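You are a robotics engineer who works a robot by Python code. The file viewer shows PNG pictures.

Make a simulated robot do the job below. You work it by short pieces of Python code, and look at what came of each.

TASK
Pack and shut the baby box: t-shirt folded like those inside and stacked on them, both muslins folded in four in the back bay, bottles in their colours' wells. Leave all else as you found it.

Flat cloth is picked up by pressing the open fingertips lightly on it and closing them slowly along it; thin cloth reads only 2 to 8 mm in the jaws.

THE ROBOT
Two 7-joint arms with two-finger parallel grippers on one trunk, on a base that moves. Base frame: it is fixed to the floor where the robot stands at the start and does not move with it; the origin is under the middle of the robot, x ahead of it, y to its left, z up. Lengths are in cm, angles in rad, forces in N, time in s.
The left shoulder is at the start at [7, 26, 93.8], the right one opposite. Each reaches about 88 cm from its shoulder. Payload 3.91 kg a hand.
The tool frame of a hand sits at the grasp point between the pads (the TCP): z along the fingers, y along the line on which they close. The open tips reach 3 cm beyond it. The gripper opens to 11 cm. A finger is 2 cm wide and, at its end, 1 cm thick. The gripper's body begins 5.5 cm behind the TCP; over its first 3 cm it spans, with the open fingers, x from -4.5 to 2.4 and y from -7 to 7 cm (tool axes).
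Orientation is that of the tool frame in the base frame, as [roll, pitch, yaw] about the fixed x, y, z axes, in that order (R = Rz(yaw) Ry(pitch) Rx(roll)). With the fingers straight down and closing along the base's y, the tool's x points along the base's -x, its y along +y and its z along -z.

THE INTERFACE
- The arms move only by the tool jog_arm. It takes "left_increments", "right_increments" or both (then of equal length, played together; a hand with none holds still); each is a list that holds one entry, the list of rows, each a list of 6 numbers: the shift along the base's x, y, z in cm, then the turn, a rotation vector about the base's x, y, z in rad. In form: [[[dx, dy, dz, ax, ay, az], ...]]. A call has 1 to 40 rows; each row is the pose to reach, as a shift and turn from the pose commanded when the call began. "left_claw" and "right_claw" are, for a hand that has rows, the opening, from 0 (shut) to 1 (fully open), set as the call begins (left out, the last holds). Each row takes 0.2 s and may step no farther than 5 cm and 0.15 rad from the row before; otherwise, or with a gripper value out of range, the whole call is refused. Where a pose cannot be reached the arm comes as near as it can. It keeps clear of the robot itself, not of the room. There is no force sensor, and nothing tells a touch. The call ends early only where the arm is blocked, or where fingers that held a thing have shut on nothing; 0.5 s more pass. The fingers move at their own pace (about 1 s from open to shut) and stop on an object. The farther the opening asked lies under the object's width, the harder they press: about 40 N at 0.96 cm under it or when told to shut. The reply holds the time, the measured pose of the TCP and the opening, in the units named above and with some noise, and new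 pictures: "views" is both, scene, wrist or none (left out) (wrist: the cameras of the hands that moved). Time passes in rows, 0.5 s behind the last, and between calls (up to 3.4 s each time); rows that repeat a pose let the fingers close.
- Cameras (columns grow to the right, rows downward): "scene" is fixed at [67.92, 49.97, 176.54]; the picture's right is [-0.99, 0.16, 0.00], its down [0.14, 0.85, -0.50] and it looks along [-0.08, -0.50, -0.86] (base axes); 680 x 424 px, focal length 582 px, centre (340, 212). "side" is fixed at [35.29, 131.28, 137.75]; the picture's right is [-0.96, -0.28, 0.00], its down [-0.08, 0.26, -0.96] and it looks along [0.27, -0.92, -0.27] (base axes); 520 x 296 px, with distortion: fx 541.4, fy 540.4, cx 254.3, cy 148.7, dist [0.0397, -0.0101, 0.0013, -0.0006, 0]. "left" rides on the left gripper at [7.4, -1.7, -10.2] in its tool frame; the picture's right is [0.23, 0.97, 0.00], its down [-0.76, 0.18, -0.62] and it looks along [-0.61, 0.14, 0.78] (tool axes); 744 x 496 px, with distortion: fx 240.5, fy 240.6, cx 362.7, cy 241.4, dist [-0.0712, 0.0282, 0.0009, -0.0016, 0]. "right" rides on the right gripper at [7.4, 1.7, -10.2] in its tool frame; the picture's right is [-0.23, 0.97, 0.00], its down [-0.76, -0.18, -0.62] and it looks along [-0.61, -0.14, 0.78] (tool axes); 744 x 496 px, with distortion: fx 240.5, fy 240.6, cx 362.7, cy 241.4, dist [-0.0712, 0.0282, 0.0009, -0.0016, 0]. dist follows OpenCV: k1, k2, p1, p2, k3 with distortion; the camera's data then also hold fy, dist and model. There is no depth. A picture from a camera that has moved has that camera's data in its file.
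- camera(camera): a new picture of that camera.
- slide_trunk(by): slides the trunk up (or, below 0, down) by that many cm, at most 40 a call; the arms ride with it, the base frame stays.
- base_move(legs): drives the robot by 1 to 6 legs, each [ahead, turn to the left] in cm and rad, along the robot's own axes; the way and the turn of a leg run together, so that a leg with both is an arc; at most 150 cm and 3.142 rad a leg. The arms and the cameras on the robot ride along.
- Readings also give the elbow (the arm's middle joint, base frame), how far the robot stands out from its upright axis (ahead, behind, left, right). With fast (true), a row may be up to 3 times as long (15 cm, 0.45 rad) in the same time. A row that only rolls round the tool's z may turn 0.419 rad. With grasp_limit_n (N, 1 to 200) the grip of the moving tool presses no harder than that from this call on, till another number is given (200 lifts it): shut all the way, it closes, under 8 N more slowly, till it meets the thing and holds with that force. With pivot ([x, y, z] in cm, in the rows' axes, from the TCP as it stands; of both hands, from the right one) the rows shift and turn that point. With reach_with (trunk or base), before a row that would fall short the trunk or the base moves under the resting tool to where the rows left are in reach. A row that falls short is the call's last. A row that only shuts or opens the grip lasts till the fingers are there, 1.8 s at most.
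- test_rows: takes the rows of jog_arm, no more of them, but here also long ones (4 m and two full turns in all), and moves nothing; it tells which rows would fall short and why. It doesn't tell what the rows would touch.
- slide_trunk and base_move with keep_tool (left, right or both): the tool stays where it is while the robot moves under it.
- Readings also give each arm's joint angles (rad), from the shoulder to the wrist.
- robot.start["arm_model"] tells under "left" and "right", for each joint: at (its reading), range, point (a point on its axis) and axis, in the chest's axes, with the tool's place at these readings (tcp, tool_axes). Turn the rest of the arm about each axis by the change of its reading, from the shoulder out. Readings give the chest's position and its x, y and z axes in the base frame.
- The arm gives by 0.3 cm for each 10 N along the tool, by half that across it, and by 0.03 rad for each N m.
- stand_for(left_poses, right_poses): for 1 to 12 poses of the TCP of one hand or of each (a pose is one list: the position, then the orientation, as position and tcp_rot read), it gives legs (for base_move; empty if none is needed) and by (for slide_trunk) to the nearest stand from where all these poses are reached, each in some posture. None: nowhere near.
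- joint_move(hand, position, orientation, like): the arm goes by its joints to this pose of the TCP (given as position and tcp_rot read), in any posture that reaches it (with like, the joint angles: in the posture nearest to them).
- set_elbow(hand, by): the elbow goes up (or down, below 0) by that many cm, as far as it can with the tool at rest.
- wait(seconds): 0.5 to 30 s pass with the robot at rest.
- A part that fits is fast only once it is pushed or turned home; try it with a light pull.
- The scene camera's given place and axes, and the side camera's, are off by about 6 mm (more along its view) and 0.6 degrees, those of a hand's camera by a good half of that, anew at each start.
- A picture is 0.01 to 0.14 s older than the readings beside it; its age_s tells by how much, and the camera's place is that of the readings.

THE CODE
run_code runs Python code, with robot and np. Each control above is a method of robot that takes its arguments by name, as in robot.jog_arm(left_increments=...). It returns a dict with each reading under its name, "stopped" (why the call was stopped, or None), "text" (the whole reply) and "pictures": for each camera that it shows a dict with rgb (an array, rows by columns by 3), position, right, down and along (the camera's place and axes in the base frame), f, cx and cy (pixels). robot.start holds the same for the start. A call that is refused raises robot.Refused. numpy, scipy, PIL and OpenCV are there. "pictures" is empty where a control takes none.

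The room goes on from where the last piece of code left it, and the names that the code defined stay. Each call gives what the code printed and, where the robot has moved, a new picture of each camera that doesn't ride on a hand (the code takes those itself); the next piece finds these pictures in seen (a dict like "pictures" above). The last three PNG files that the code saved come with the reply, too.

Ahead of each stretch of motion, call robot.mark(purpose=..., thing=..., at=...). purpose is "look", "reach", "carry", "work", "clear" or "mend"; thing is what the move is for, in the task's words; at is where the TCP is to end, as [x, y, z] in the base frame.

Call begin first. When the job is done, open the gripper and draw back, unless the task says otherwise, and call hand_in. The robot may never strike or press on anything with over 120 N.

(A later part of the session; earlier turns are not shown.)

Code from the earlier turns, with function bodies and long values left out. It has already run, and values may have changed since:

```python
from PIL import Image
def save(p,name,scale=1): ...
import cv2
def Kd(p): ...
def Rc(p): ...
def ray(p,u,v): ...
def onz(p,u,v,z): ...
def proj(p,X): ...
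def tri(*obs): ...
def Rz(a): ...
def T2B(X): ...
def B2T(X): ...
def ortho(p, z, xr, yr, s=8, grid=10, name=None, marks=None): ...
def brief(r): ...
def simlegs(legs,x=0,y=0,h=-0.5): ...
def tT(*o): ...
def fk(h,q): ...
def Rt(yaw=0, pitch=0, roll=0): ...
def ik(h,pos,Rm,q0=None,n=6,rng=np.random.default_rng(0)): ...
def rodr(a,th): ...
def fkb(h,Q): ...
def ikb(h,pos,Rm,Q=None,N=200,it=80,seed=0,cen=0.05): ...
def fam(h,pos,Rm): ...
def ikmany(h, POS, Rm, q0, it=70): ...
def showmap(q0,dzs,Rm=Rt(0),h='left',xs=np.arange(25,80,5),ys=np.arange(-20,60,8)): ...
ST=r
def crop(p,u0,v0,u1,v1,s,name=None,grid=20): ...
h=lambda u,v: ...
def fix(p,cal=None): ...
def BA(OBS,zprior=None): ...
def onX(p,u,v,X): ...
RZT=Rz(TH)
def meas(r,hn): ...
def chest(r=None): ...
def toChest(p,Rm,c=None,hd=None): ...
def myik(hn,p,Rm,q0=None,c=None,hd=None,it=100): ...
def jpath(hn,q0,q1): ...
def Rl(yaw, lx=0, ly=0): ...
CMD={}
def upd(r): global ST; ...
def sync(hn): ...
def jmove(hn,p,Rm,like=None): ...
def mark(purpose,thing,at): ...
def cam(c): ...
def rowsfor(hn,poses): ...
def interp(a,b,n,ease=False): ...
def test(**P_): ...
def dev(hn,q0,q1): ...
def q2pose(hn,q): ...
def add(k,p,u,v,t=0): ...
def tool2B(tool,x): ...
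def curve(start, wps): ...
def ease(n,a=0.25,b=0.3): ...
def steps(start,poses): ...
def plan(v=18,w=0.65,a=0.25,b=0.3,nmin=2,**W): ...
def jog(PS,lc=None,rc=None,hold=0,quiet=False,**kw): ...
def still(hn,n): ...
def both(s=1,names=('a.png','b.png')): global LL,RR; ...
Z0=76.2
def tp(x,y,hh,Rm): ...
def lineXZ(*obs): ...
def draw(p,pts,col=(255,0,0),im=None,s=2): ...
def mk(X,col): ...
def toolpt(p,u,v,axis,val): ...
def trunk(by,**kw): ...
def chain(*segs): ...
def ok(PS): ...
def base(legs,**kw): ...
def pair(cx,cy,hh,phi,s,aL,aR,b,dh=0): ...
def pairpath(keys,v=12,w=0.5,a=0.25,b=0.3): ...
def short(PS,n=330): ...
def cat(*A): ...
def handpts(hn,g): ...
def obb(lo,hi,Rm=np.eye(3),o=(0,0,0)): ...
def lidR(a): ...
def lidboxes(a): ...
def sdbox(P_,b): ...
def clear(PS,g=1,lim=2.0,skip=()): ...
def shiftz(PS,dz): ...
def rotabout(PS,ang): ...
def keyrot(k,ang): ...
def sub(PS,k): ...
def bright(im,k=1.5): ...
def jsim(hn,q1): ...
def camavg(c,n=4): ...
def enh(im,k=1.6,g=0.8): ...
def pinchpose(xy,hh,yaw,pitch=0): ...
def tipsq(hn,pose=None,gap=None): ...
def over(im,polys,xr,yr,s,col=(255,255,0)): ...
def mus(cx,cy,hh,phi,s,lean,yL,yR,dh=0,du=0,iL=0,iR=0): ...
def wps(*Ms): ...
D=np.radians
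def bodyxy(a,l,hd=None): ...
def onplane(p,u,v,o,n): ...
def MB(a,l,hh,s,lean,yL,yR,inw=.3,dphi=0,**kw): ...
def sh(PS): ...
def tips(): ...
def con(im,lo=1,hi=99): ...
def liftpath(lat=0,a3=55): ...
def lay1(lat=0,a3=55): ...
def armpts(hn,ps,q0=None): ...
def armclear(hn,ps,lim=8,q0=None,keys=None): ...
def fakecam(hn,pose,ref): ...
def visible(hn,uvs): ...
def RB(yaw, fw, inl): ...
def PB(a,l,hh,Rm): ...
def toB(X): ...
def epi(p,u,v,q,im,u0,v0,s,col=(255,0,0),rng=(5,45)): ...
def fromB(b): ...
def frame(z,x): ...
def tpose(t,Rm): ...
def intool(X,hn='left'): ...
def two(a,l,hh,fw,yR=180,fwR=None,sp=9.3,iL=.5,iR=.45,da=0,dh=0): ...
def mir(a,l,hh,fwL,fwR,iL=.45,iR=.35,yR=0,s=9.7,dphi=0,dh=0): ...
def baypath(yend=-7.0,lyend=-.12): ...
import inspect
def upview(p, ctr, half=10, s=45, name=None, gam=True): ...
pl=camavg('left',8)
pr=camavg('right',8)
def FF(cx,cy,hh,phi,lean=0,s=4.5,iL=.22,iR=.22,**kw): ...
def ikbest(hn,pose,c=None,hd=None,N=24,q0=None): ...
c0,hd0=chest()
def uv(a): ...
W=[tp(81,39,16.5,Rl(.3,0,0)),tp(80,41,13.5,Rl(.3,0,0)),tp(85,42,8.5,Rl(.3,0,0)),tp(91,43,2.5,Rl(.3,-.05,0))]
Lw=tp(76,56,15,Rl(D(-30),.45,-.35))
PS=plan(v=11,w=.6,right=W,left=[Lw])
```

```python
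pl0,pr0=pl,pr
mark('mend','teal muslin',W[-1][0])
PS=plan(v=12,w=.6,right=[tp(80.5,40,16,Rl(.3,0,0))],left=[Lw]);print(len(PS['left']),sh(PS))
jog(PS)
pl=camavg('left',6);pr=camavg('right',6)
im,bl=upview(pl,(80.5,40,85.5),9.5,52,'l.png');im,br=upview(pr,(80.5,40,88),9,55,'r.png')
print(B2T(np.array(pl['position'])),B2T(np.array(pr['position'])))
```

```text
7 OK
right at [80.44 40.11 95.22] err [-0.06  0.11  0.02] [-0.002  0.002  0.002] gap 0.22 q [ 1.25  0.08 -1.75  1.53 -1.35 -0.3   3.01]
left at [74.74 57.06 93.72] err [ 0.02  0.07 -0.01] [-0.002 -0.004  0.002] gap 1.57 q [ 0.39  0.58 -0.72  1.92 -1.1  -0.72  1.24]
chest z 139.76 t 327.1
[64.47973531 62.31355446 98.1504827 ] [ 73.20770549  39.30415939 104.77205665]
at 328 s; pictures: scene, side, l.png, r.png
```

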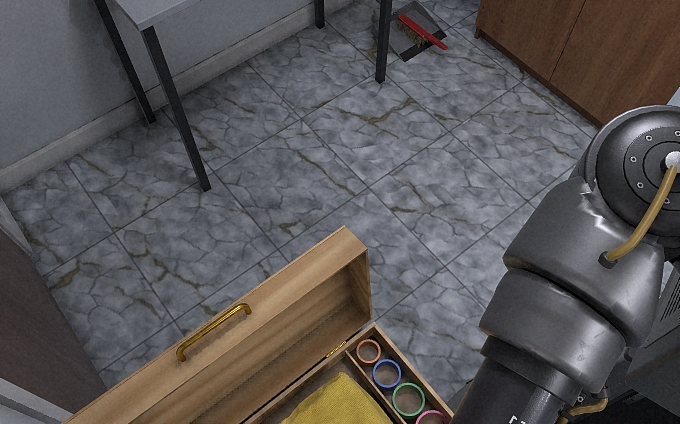

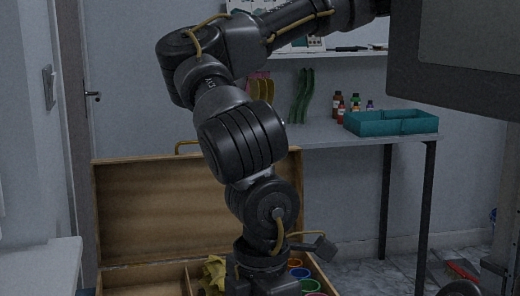

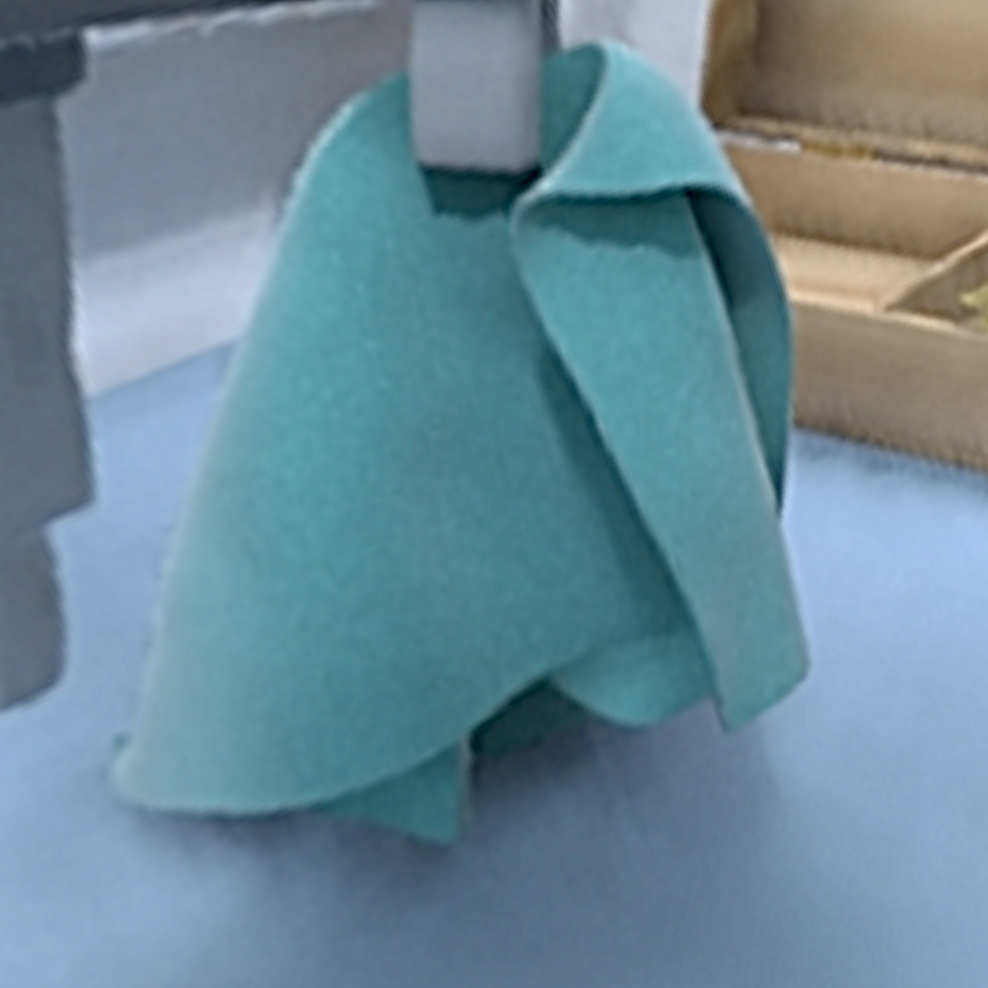

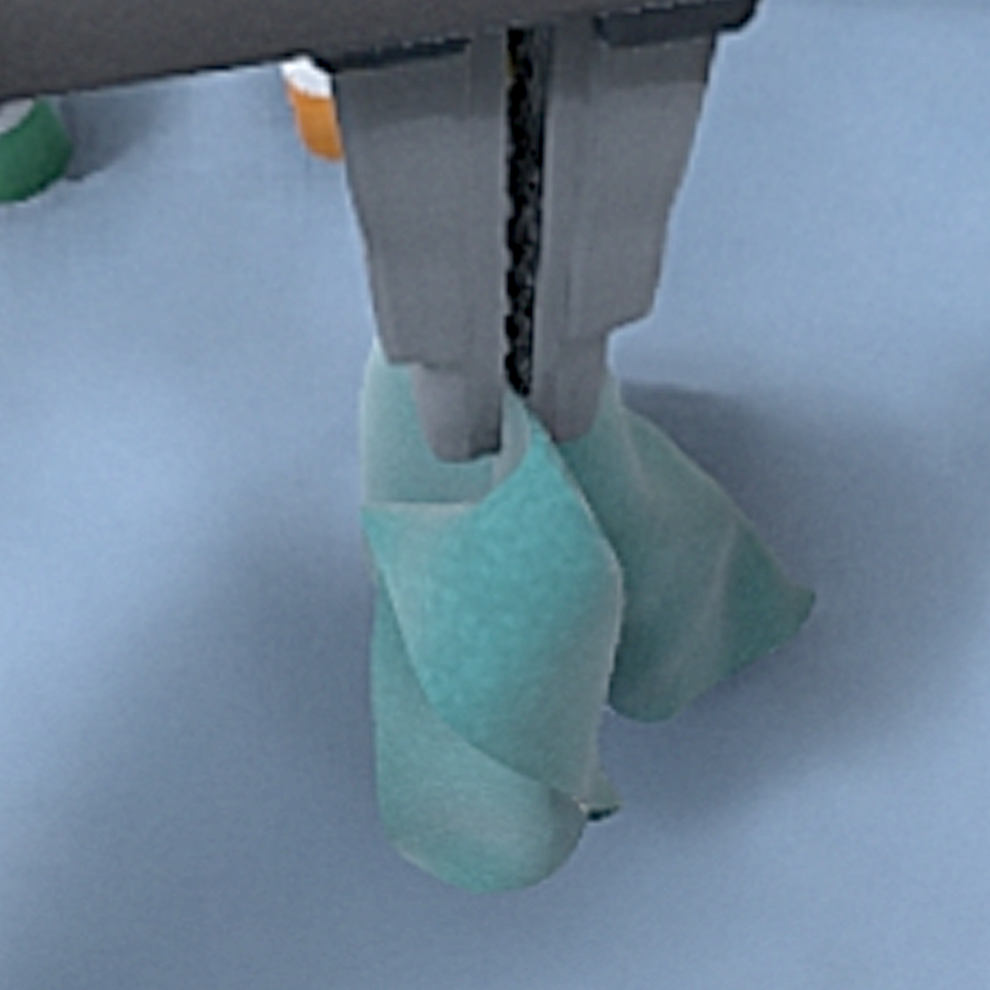

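```python
print('wing',tT((pl,*bl(515,212)),(pr,*br(365,510))))
print('flute',tT((pl,*bl(806,672)),(pr,*br(500,890))))
for (u,v) in [(725,730),(450,840),(120,780),(120,738),(640,722)]:
    o,w=ray(pl,*bl(u,v));o=B2T(o);w=RZT.T@w
    print((u,v),[tuple((o+w*(Z0+h_-o[2])/w[2])[:2].round(1)) for h_ in (0,2,4,6,8)])
for (u,v) in [(815,600),(620,805),(650,720)]:
    o,w=ray(pr,*br(u,v));o=B2T(o);w=RZT.T@w
    print((u,v),[tuple((o+w*(Z0+h_-o[2])/w[2])[:2].round(1)) for h_ in (0,2,4,6,8)])
pl=camavg('left',6);pr=camavg('right',6)
im,bl=upview(pl,(80.5,40,84),11,45,'l.png');im,br=upview(pr,(80.5,40,86),10,50,'r.png')
```

```text
wing (array([78.7, 41.7, 91.6]), [0.14, 0.14])
flute (array([74.1, 39.3, 83.4]), [0.04, 0.04])
(725, 730) [(np.float64(79.3), np.float64(31.7)), (np.float64(77.9), np.float64(34.5)), (np.float64(76.6), np.float64(37.3)), (np.float64(75.2), np.float64(40.1)), (np.float64(73.9), np.float64(42.9))]
(450, 840) [(np.float64(82.2), np.float64(39.3)), (np.float64(80.6), np.float64(41.4)), (np.float64(79.0), np.float64(43.5)), (np.float64(77.3), np.float64(45.6)), (np.float64(75.7), np.float64(47.7))]
(120, 780) [(np.float64(90.0), np.float64(42.1)), (np.float64(87.7), np.float64(43.9)), (np.float64(85.4), np.float64(45.8)), (np.float64(83.0), np.float64(47.6)), (np.float64(80.7), np.float64(49.5))]
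(120, 738) [(np.float64(91.4), np.float64(40.9)), (np.float64(88.9), np.float64(42.8)), (np.float64(86.5), np.float64(44.8)), (np.float64(84.0), np.float64(46.7)), (np.float64(81.6), np.float64(48.7))]
(640, 722) [(np.float64(81.2), np.float64(32.7)), (np.float64(79.7), np.float64(35.4)), (np.float64(78.2), np.float64(38.1)), (np.float64(76.6), np.float64(40.8)), (np.float64(75.1), np.float64(43.5))]
(815, 600) [(np.float64(83.2), np.float64(30.7)), (np.float64(82.5), np.float64(31.3)), (np.float64(81.8), np.float64(31.9)), (np.float64(81.1), np.float64(32.5)), (np.float64(80.4), np.float64(33.1))]
(620, 805) [(np.float64(76.8), np.float64(36.2)), (np.float64(76.5), np.float64(36.4)), (np.float64(76.3), np.float64(36.6)), (np.float64(76.0), np.float64(36.9)), (np.float64(75.8), np.float64(37.1))]
(650, 720) [(np.float64(79.1), np.float64(35.5)), (np.float64(78.7), np.float64(35.7)), (np.float64(78.3), np.float64(36.0)), (np.float64(77.9), np.float64(36.3)), (np.float64(77.5), np.float64(36.6))]
at 328 s; pictures: l.png, r.png
```

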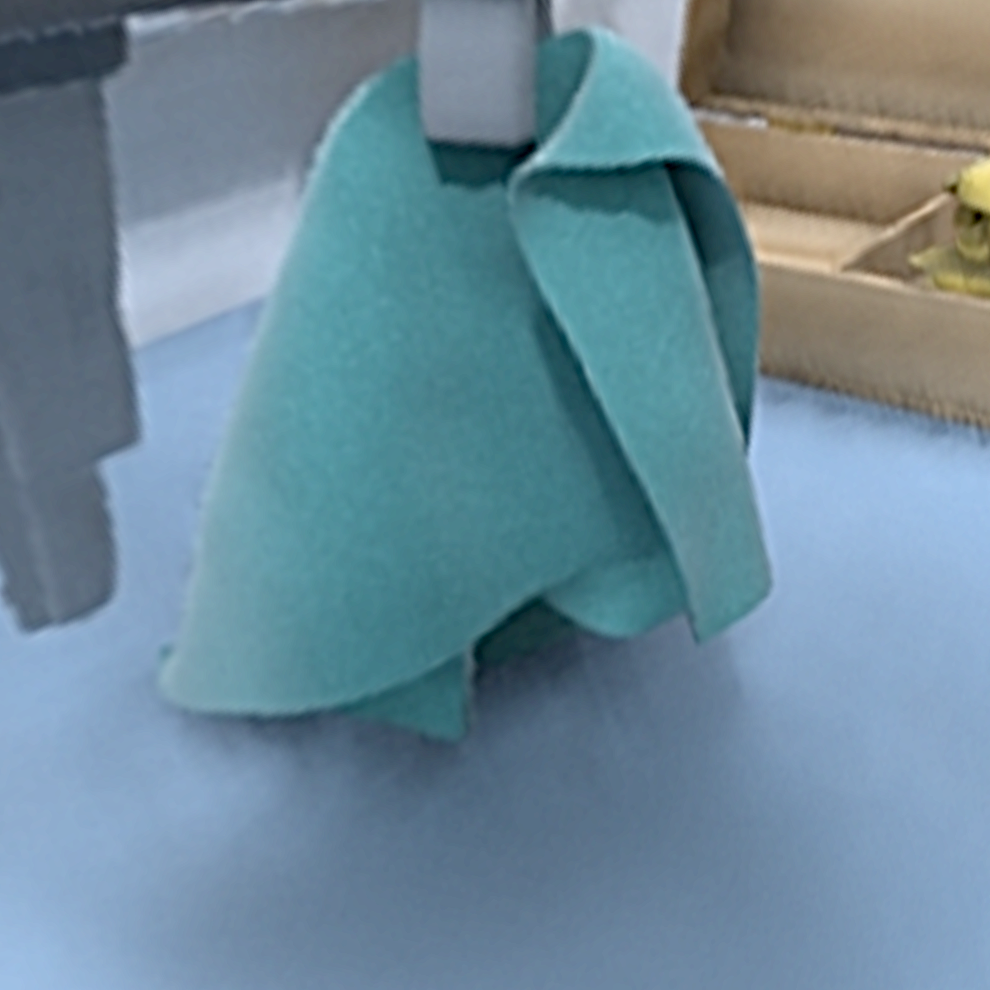

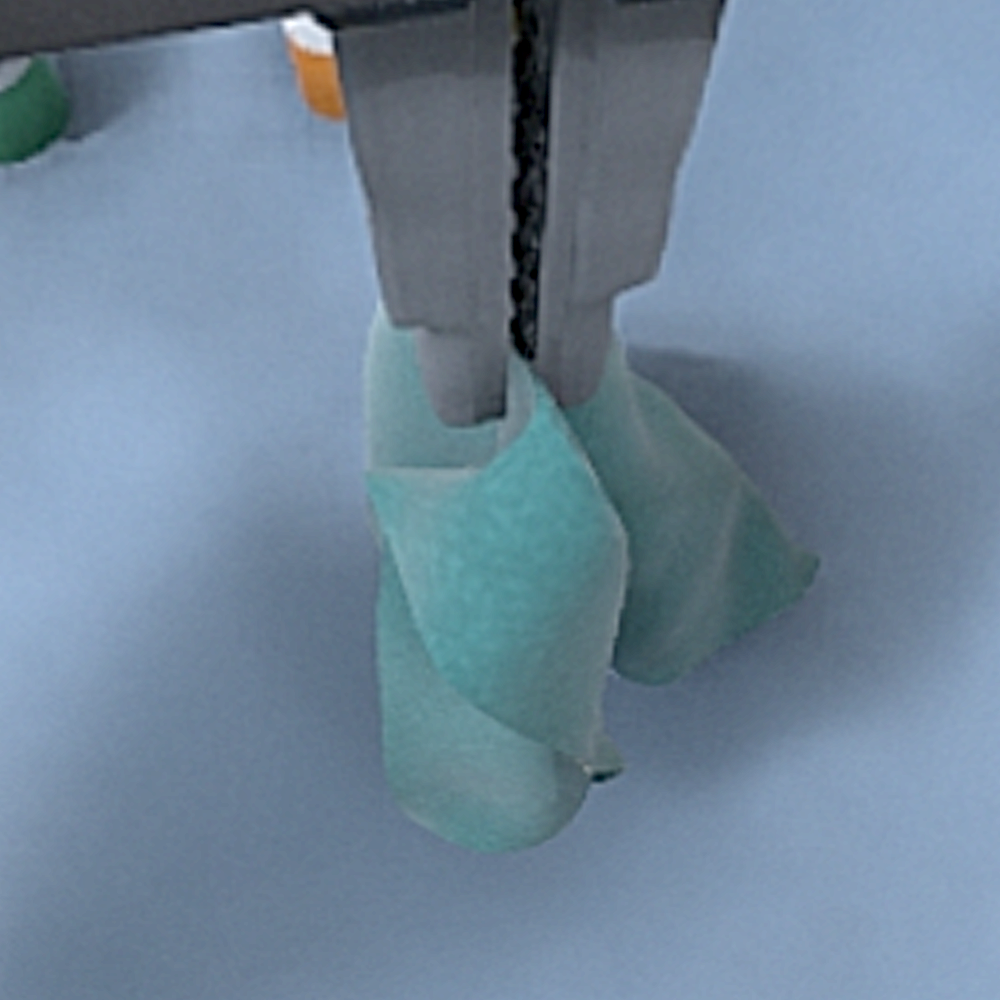

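```python
R2=tp(78,40,25,Rl(.55,.3,.1));L2=tp(76,58,17,Rl(D(-40),.45,-.55))
PS=plan(v=12,w=.6,right=[R2],left=[L2]);print(len(PS['left']),sh(PS));clear(PS,1.6,lim=3)
q=fakecam('left',L2,pl);print(visible('left',proj(q,T2B(np.array([[78+dx,40,Z0+h_] for dx in(-6,6) for h_ in(1,12,20,25)])))))
```

```text
6 r r2 joint 5, 7 at its end (1 is at the shoulder)
clear: {}
[ True  True  True  True  True  True  True False]
at 328 s; pictures: scene, side
```

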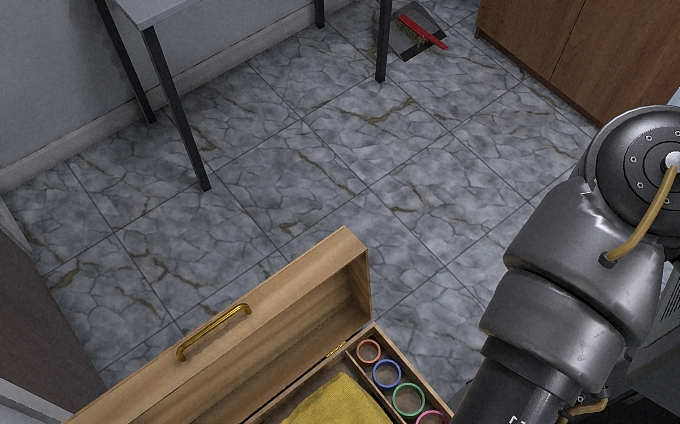

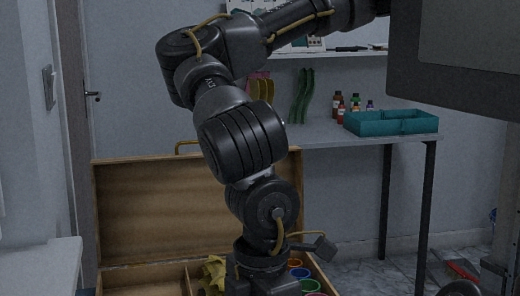

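```python
for R2 in [tp(79,41,25,Rl(.55,.15,.45)),tp(80,41,25,Rl(.7,.15,.45)),tp(80,41,25,Rl(.7,.0,.5))]:
    PS=plan(v=12,w=.6,right=[R2],left=[L2]);s_=sh(PS);print(len(PS['left']),s_)
    if s_=='OK': break
clear(PS,1.6,lim=3);armclear('right',PS['right'])
if s_=='OK':
    mark('mend','teal muslin',R2[0]);jog(PS)
    c_=R2[0]+3*R2[1][:,2]
    pl=camavg('left',6);pr=camavg('right',6)
    im,bl=upview(pl,c_-[0,0,13],15,34,'l.png');im,br=upview(pr,c_-[0,0,10],12,42,'r.png')
```

```text
6 OK
clear: {}
arm right {} elbow end [ 87.2   7.7 128.5] q [ 1.26  0.36 -1.63  2.09 -1.16 -0.64  2.86]
right at [ 78.53  39.75 103.86] err [-0.04  0.05 -0.01] [-0.001  0.003  0.003] gap 0.19 q [ 1.27  0.35 -1.64  2.09 -1.14 -0.63  2.86]
left at [74.75 59.57 95.5 ] err [-0.01  0.06  0.03] [ 0.002 -0.002  0.001] gap 1.57 q [ 0.39  0.68 -0.65  1.87 -1.06 -0.4   1.  ]
chest z 139.83 t 329.3
at 331 s; pictures: scene, side, l.png, r.png
```

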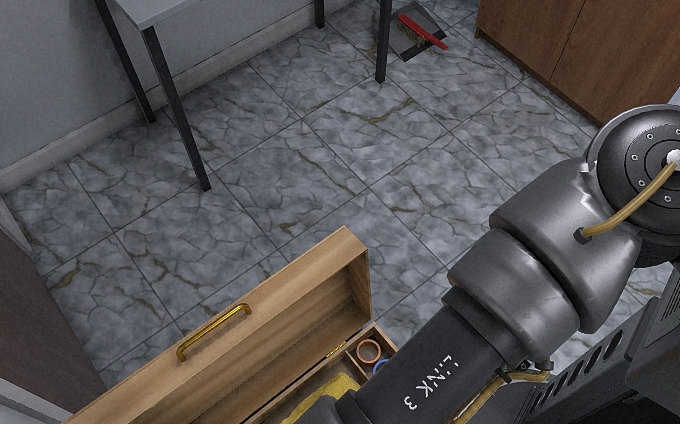

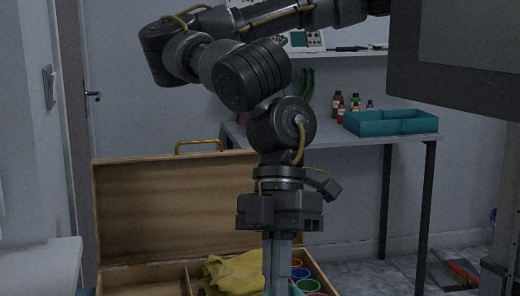

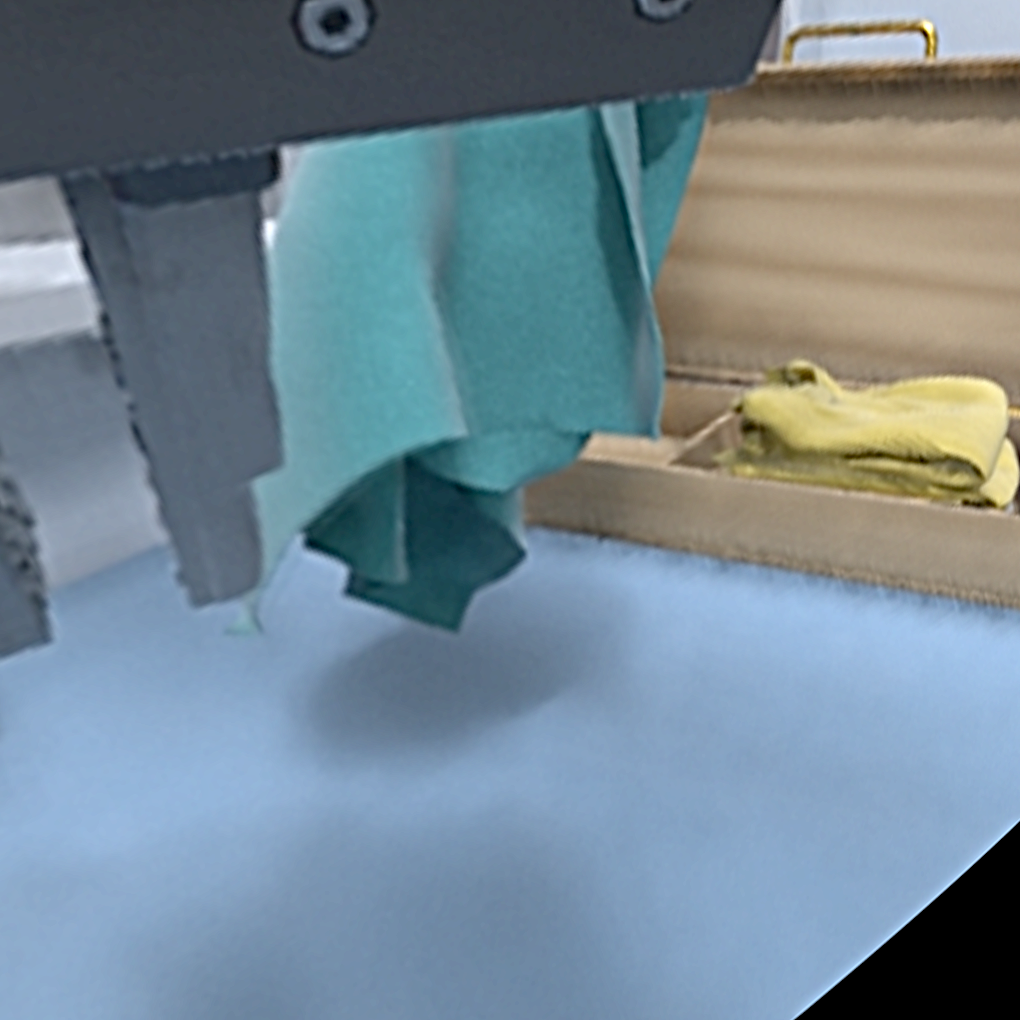

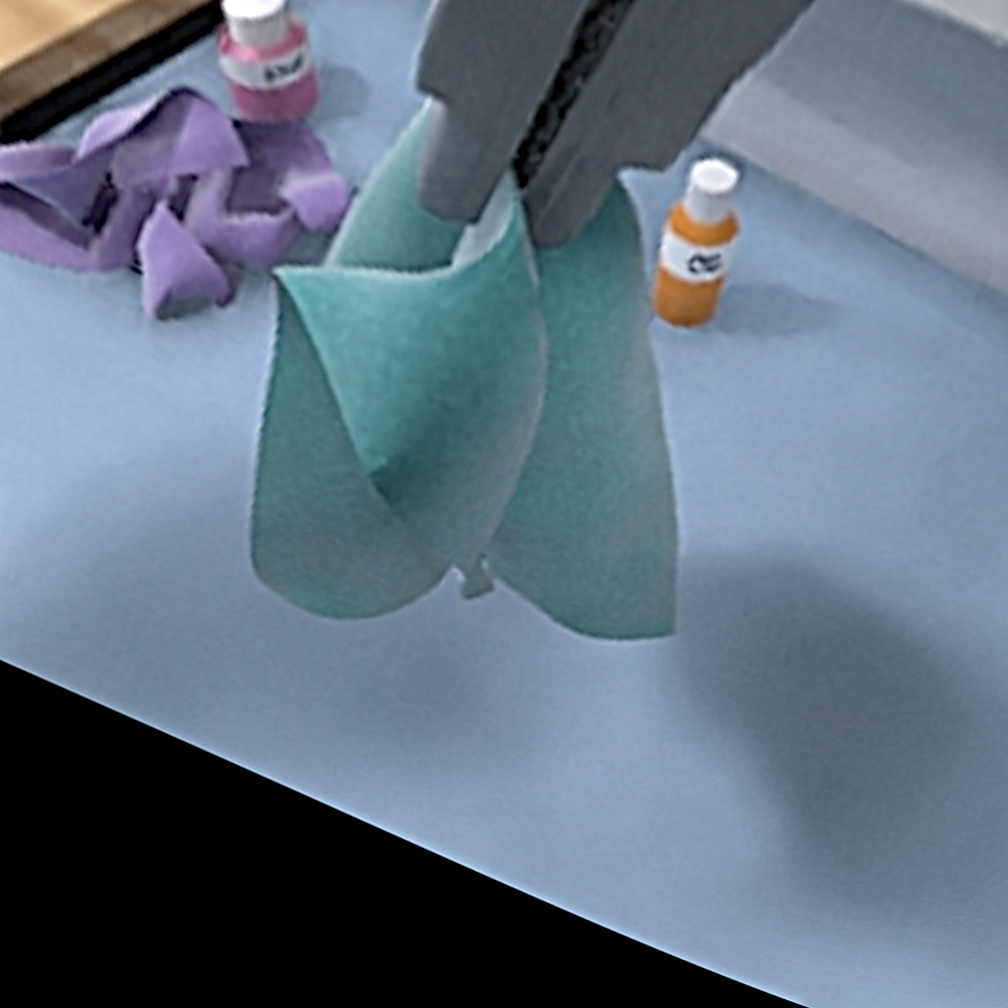

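```python
print(B2T(np.array(pl['position'])),B2T(np.array(pr['position'])))
for a,b in [((657,436),(255,565)),((657,436),(270,595)),((664,375),(330,618)),((664,375),(400,605)),((600,105),(265,380)),((630,250),(256,480))]:
    print(a,b,tT((pl,*bl(*a)),(pr,*br(*b))))
# epipolar overlays
imr,_=upview(pr,c_-[0,0,10],12,42)
def fwd(p,ctr,half,s):
    o=B2T(np.array(p['position']));z=np.array(ctr,float)-o;d=np.linalg.norm(z);z/=d
    x=np.cross(z,[0,0,1]);x/=np.linalg.norm(x);y=np.cross(z,x)
    def f(P):
        r=np.array(P)-o;r=r*d/(r@z);return ((r@x+half)*s,(r@y+half)*s)
    return f
fr=fwd(pr,c_-[0,0,10],12,42)
def epi2(p,uvp,im,f,col,hs=np.arange(4,26,1.)):
    o,w=ray(p,*uvp);o=B2T(o);w=RZT.T@w;w=w/np.linalg.norm(w)
    for t in np.arange(10,50,1.):
        a=f(o+w*t);cv2.circle(im,(int(a[0]),int(a[1])),3 if t%5==0 else 2,col,-1)
        if t%5==0: cv2.putText(im,str(int(t)),(int(a[0]),int(a[1])-5),0,.4,col,1)
for a,col in [((657,436),(255,0,0)),((664,375),(255,255,0)),((458,630),(0,0,255)),((465,433),(255,0,255))]: epi2(pl,bl(*a),imr,fr,col)
Image.fromarray(imr).save('r.png')
im,bl2=upview(pl,(74,40,91),6,80,'l.png')
```

```text
[65.40800653 67.10686502 98.42564827] [ 70.49704285  33.56266711 110.33553119]
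(657, 436) (255, 565) (array([73.7, 43.8, 91.8]), [0.16, 0.16])
(657, 436) (270, 595) (array([73.7, 43.2, 91.6]), [0.06, 0.06])
(664, 375) (330, 618) (array([74.1, 41.4, 92.7]), [0.19, 0.19])
(664, 375) (400, 605) (array([74.9, 40.4, 92.6]), [0.23, 0.23])
(600, 105) (265, 380) (array([75.3, 42.6, 99. ]), [0.53, 0.53])
(630, 250) (256, 480) (array([74.5, 43. , 95.9]), [0.23, 0.23])
at 331 s; pictures: r.png, l.png
```

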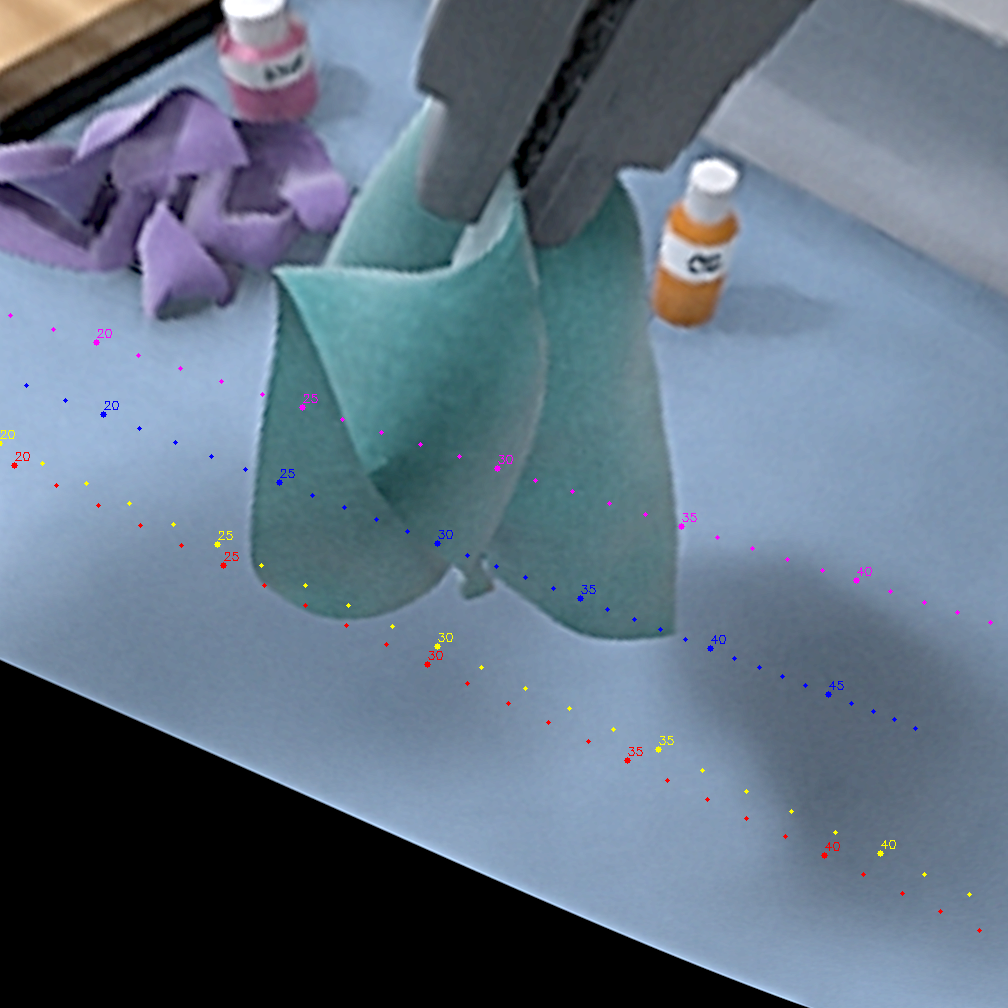

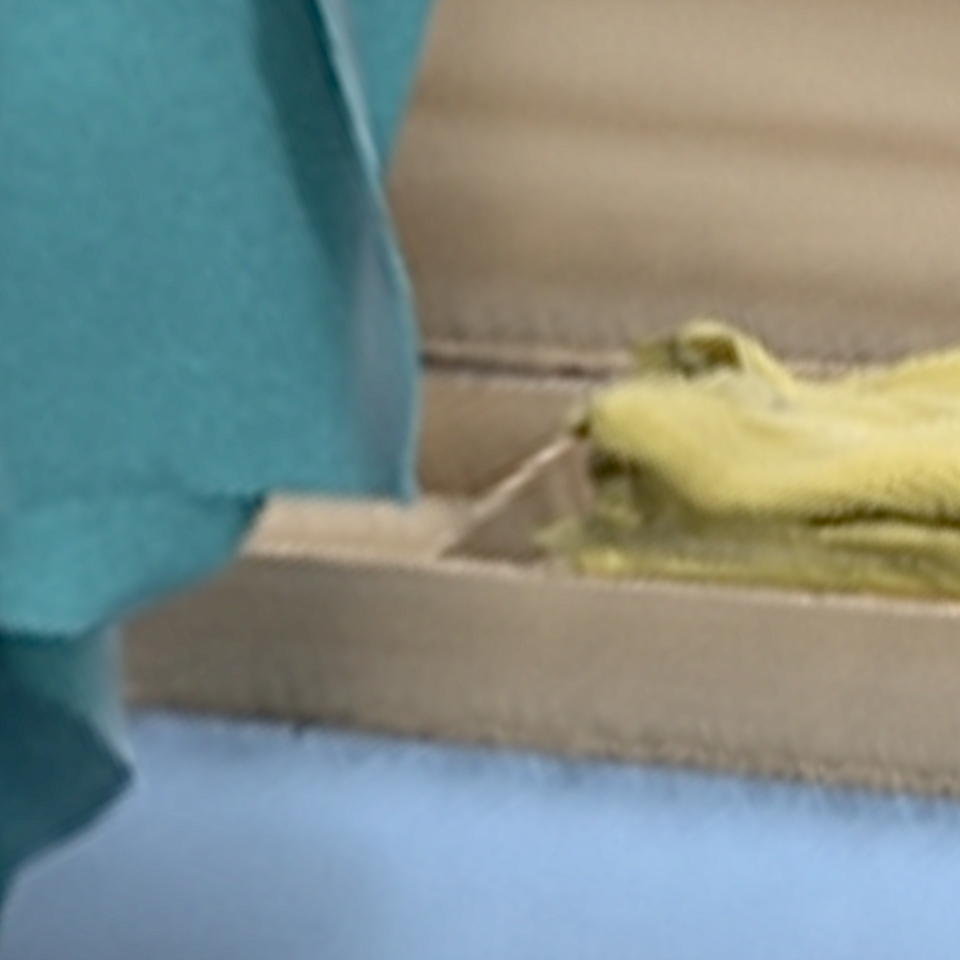

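```python
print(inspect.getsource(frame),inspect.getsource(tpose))
def side(hd_,dn,roll=0):
    z=np.array([np.cos(hd_)*np.cos(dn),np.sin(hd_)*np.cos(dn),-np.sin(dn)]);return frame(z,np.array([0,0,1.]))@Rz(roll)
RA=side(D(-75),D(38))
A=np.array([74.1,41.8,92.7]);ah=np.array([np.cos(D(-75)),np.sin(D(-75)),0])
Lpre=tpose(A-6*ah+[0,0,.5],RA);Lg=tpose(A,RA)
PS=chain(dict(v=12,w=.6,left=[Lpre]),dict(v=8,w=.6,left=[Lg]));print(len(PS['left']),sh(PS))
clear(dict(left=PS['left'],right=[CMD['right']]*len(PS['left'])),dict(left=3.5,right=.2),lim=4);armclear('left',PS['left'])
```

```text
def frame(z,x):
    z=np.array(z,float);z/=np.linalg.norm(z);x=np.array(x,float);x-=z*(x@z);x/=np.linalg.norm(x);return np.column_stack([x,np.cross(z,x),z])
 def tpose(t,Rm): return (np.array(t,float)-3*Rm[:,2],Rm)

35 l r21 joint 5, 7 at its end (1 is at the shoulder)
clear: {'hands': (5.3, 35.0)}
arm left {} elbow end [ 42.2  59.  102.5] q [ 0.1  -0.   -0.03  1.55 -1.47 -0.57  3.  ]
at 331 s; pictures: scene, side
```

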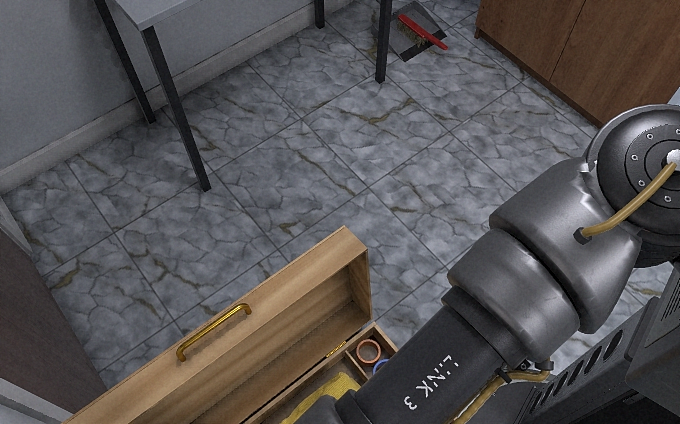

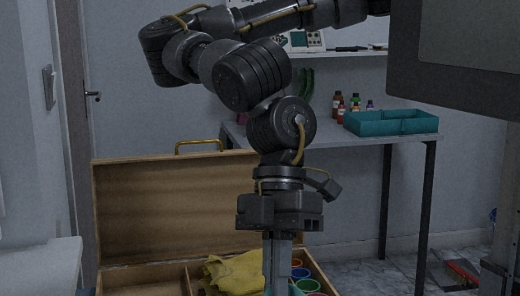

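```python
def side(hd_,dn,roll=0):
    z=np.array([np.cos(hd_)*np.cos(dn),np.sin(hd_)*np.cos(dn),-np.sin(dn)]);return frame(z,np.array([0,0,-1.]))@Rz(roll)
RA=side(D(-75),D(40))
Lpre=tpose(A-6*ah+[0,0,.5],RA);Lg=tpose(A,RA)
PS=chain(dict(v=12,w=.6,left=[Lpre]),dict(v=8,w=.6,left=[Lg]));s_=sh(PS);print(len(PS['left']),s_)
clear(dict(left=PS['left'],right=[CMD['right']]*len(PS['left'])),dict(left=3.5,right=.2),lim=4);armclear('left',PS['left'])
if s_=='OK':
    mark('reach','teal muslin corner',Lg[0])
    jog(plan(v=12,w=.6,left=[Lpre]),lc=3.5)
    pl=camavg('left',6);pr=camavg('right',6)
    im,bl=upview(pl,A,8,60,'l.png');im,br=upview(pr,A,8,60,'r.png')
```

```text
12 OK
clear: {}
arm left {} elbow end [ 49.5  77.9 111.3] q [ 0.55  0.5  -1.02  1.77 -0.95 -0.22  0.62]
left at [71.97 49.88 95.1 ] err [ 0.01  0.07 -0.03] [-0.003  0.     0.   ] gap 3.49 q [ 0.44  0.57 -0.78  1.79 -1.12 -0.17  0.54]
chest z 139.83 t 332.4
at 333 s; pictures: scene, side, l.png, r.png
```

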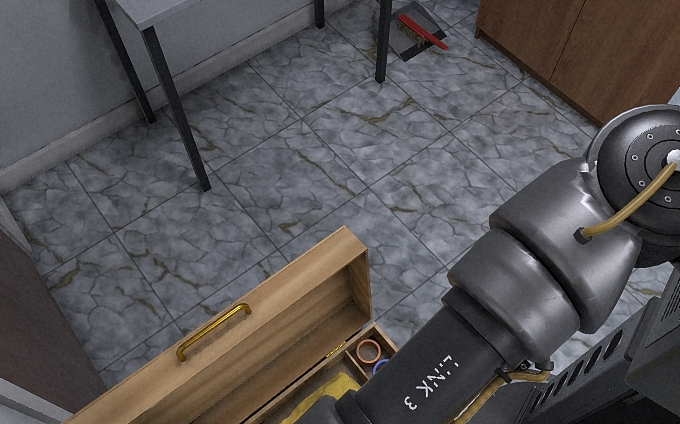

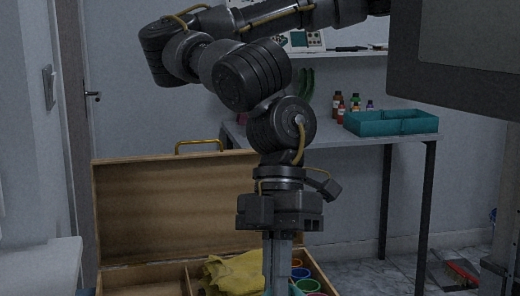

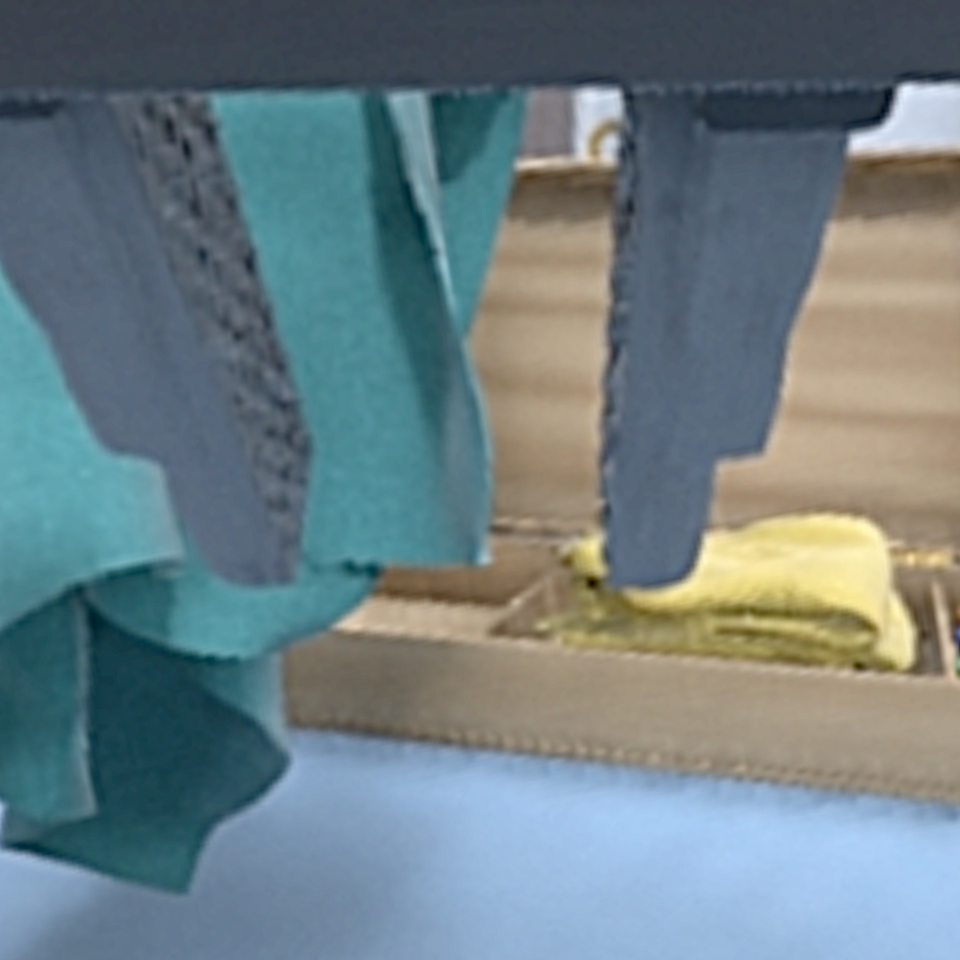

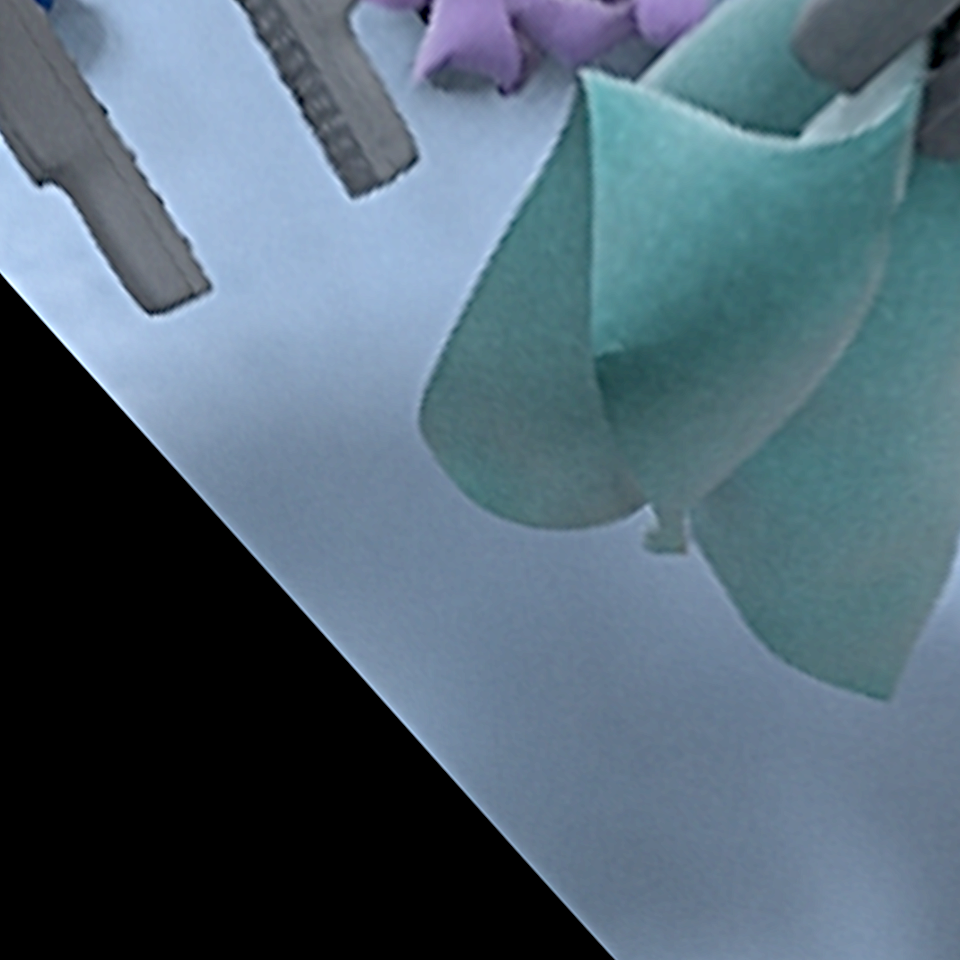

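```python
print(tT((pl,*bl(487,563)),(pr,*br(420,415))),tT((pl,*bl(492,480)),(pr,*br(470,500))))
Lg=tpose(np.array([74.05,41.7,92.7]),RA)
jog(plan(v=7,w=.6,left=[Lg]))
pl=camavg('left',4);pr=camavg('right',4)
im,bl=upview(pl,A,6,60,'l.png');im,br=upview(pr,A,6,60,'r.png')
```

```text
(array([73.6, 43.8, 91.8]), [0.24, 0.24]) (array([73.9, 41.6, 92.6]), [0.08, 0.08])
left at [73.43 44.   94.63] err [-0.02  0.08  0.  ] [-0.004  0.001  0.002] gap 3.49 q [ 0.45  0.44 -0.84  1.75 -1.09 -0.27  0.56]
chest z 139.83 t 334.4
at 335 s; pictures: scene, side, l.png, r.png
```

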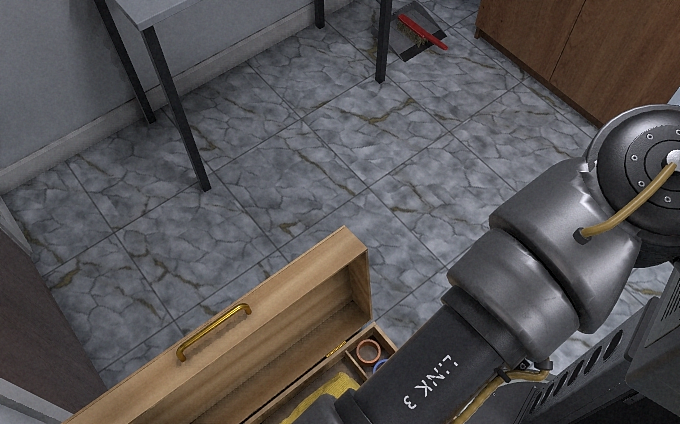

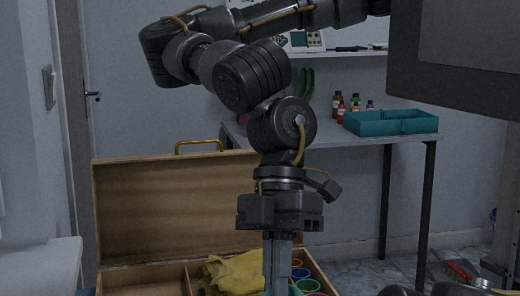

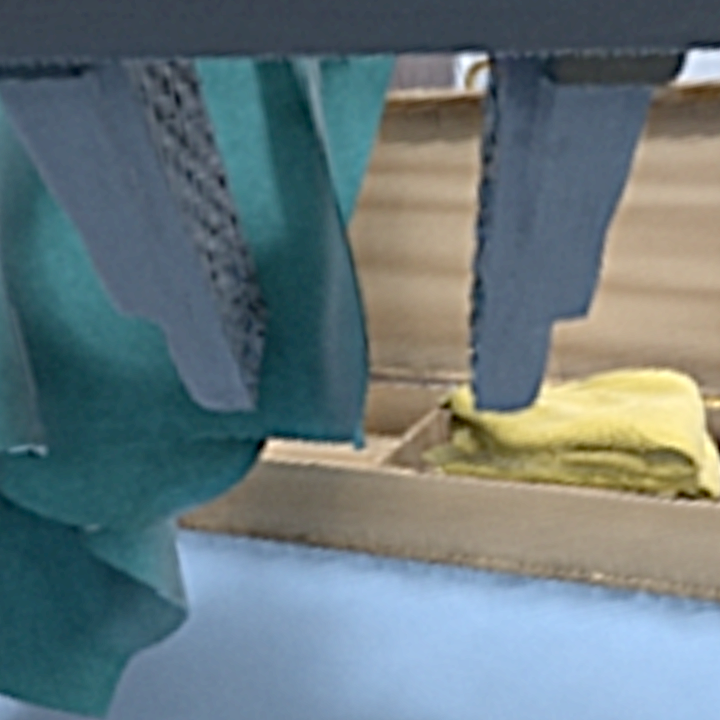

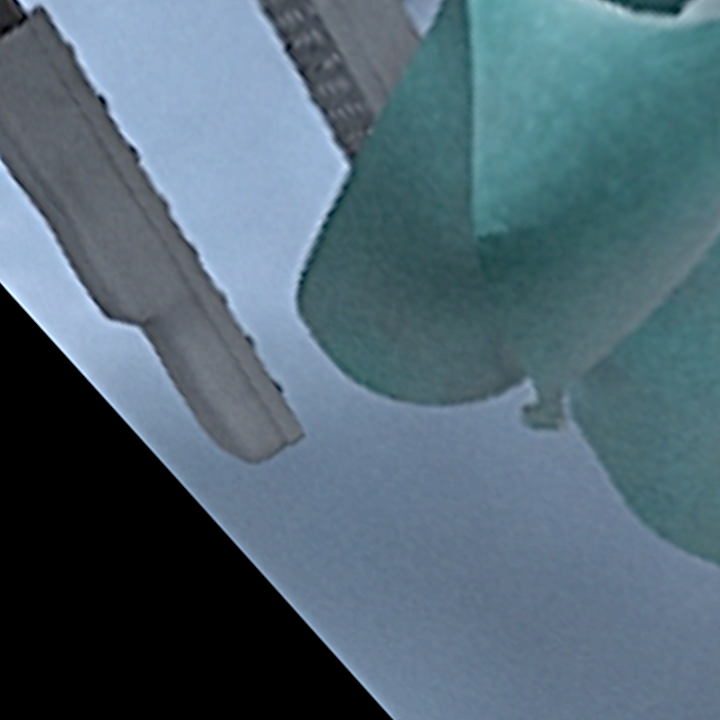

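```python
jog(dict(left=[CMD['left']]),lc=0,grasp_limit_n=25)
L3=tp(76.5,49,26,side(D(-75),D(58)));L4=tp(78,46,36,side(D(-65),D(60)))
R3=tp(79,41,24,CMD['right'][1])
R4=tp(77,30,16,side(D(60),D(45)))
PS=chain(dict(v=12,w=.6,left=[L3],right=[R3]),dict(v=14,w=.6,left=[L4],right=[tp(79,35,24,CMD['right'][1]),R4]));print(len(PS['left']),sh(PS))
clear(PS,dict(left=.2,right=3),lim=4);armclear('left',PS['left']);armclear('right',PS['right'])
pl=camavg('left',4);pr=camavg('right',4)
im,bl=upview(pl,A,6,60,'l.png');im,br=upview(pr,A,6,60,'r.png')
```

```text
left at [73.45 43.93 94.63] err [-0.    0.01  0.  ] [-0.004  0.001  0.002] gap 0.19 q [ 0.45  0.44 -0.84  1.75 -1.09 -0.27  0.56]
chest z 139.83 t 336.1
18 OK
clear: {'hands': (4.0, 4.0)}
arm left {} elbow end [ 64.4  81.6 136.5] q [ 1.47  0.48 -1.5   2.12 -1.12 -0.15  1.72]
arm right {'handle': (3.8, 18, 5), 'lid top': (4.6, 18, 5), 'lid panel': (6.6, 18, 5)} elbow end [ 70.4 -13.7 115. ] q [ 0.45  0.83 -1.44  2.17  0.06 -0.83  0.83]
at 337 s; pictures: scene, side, l.png, r.png
```

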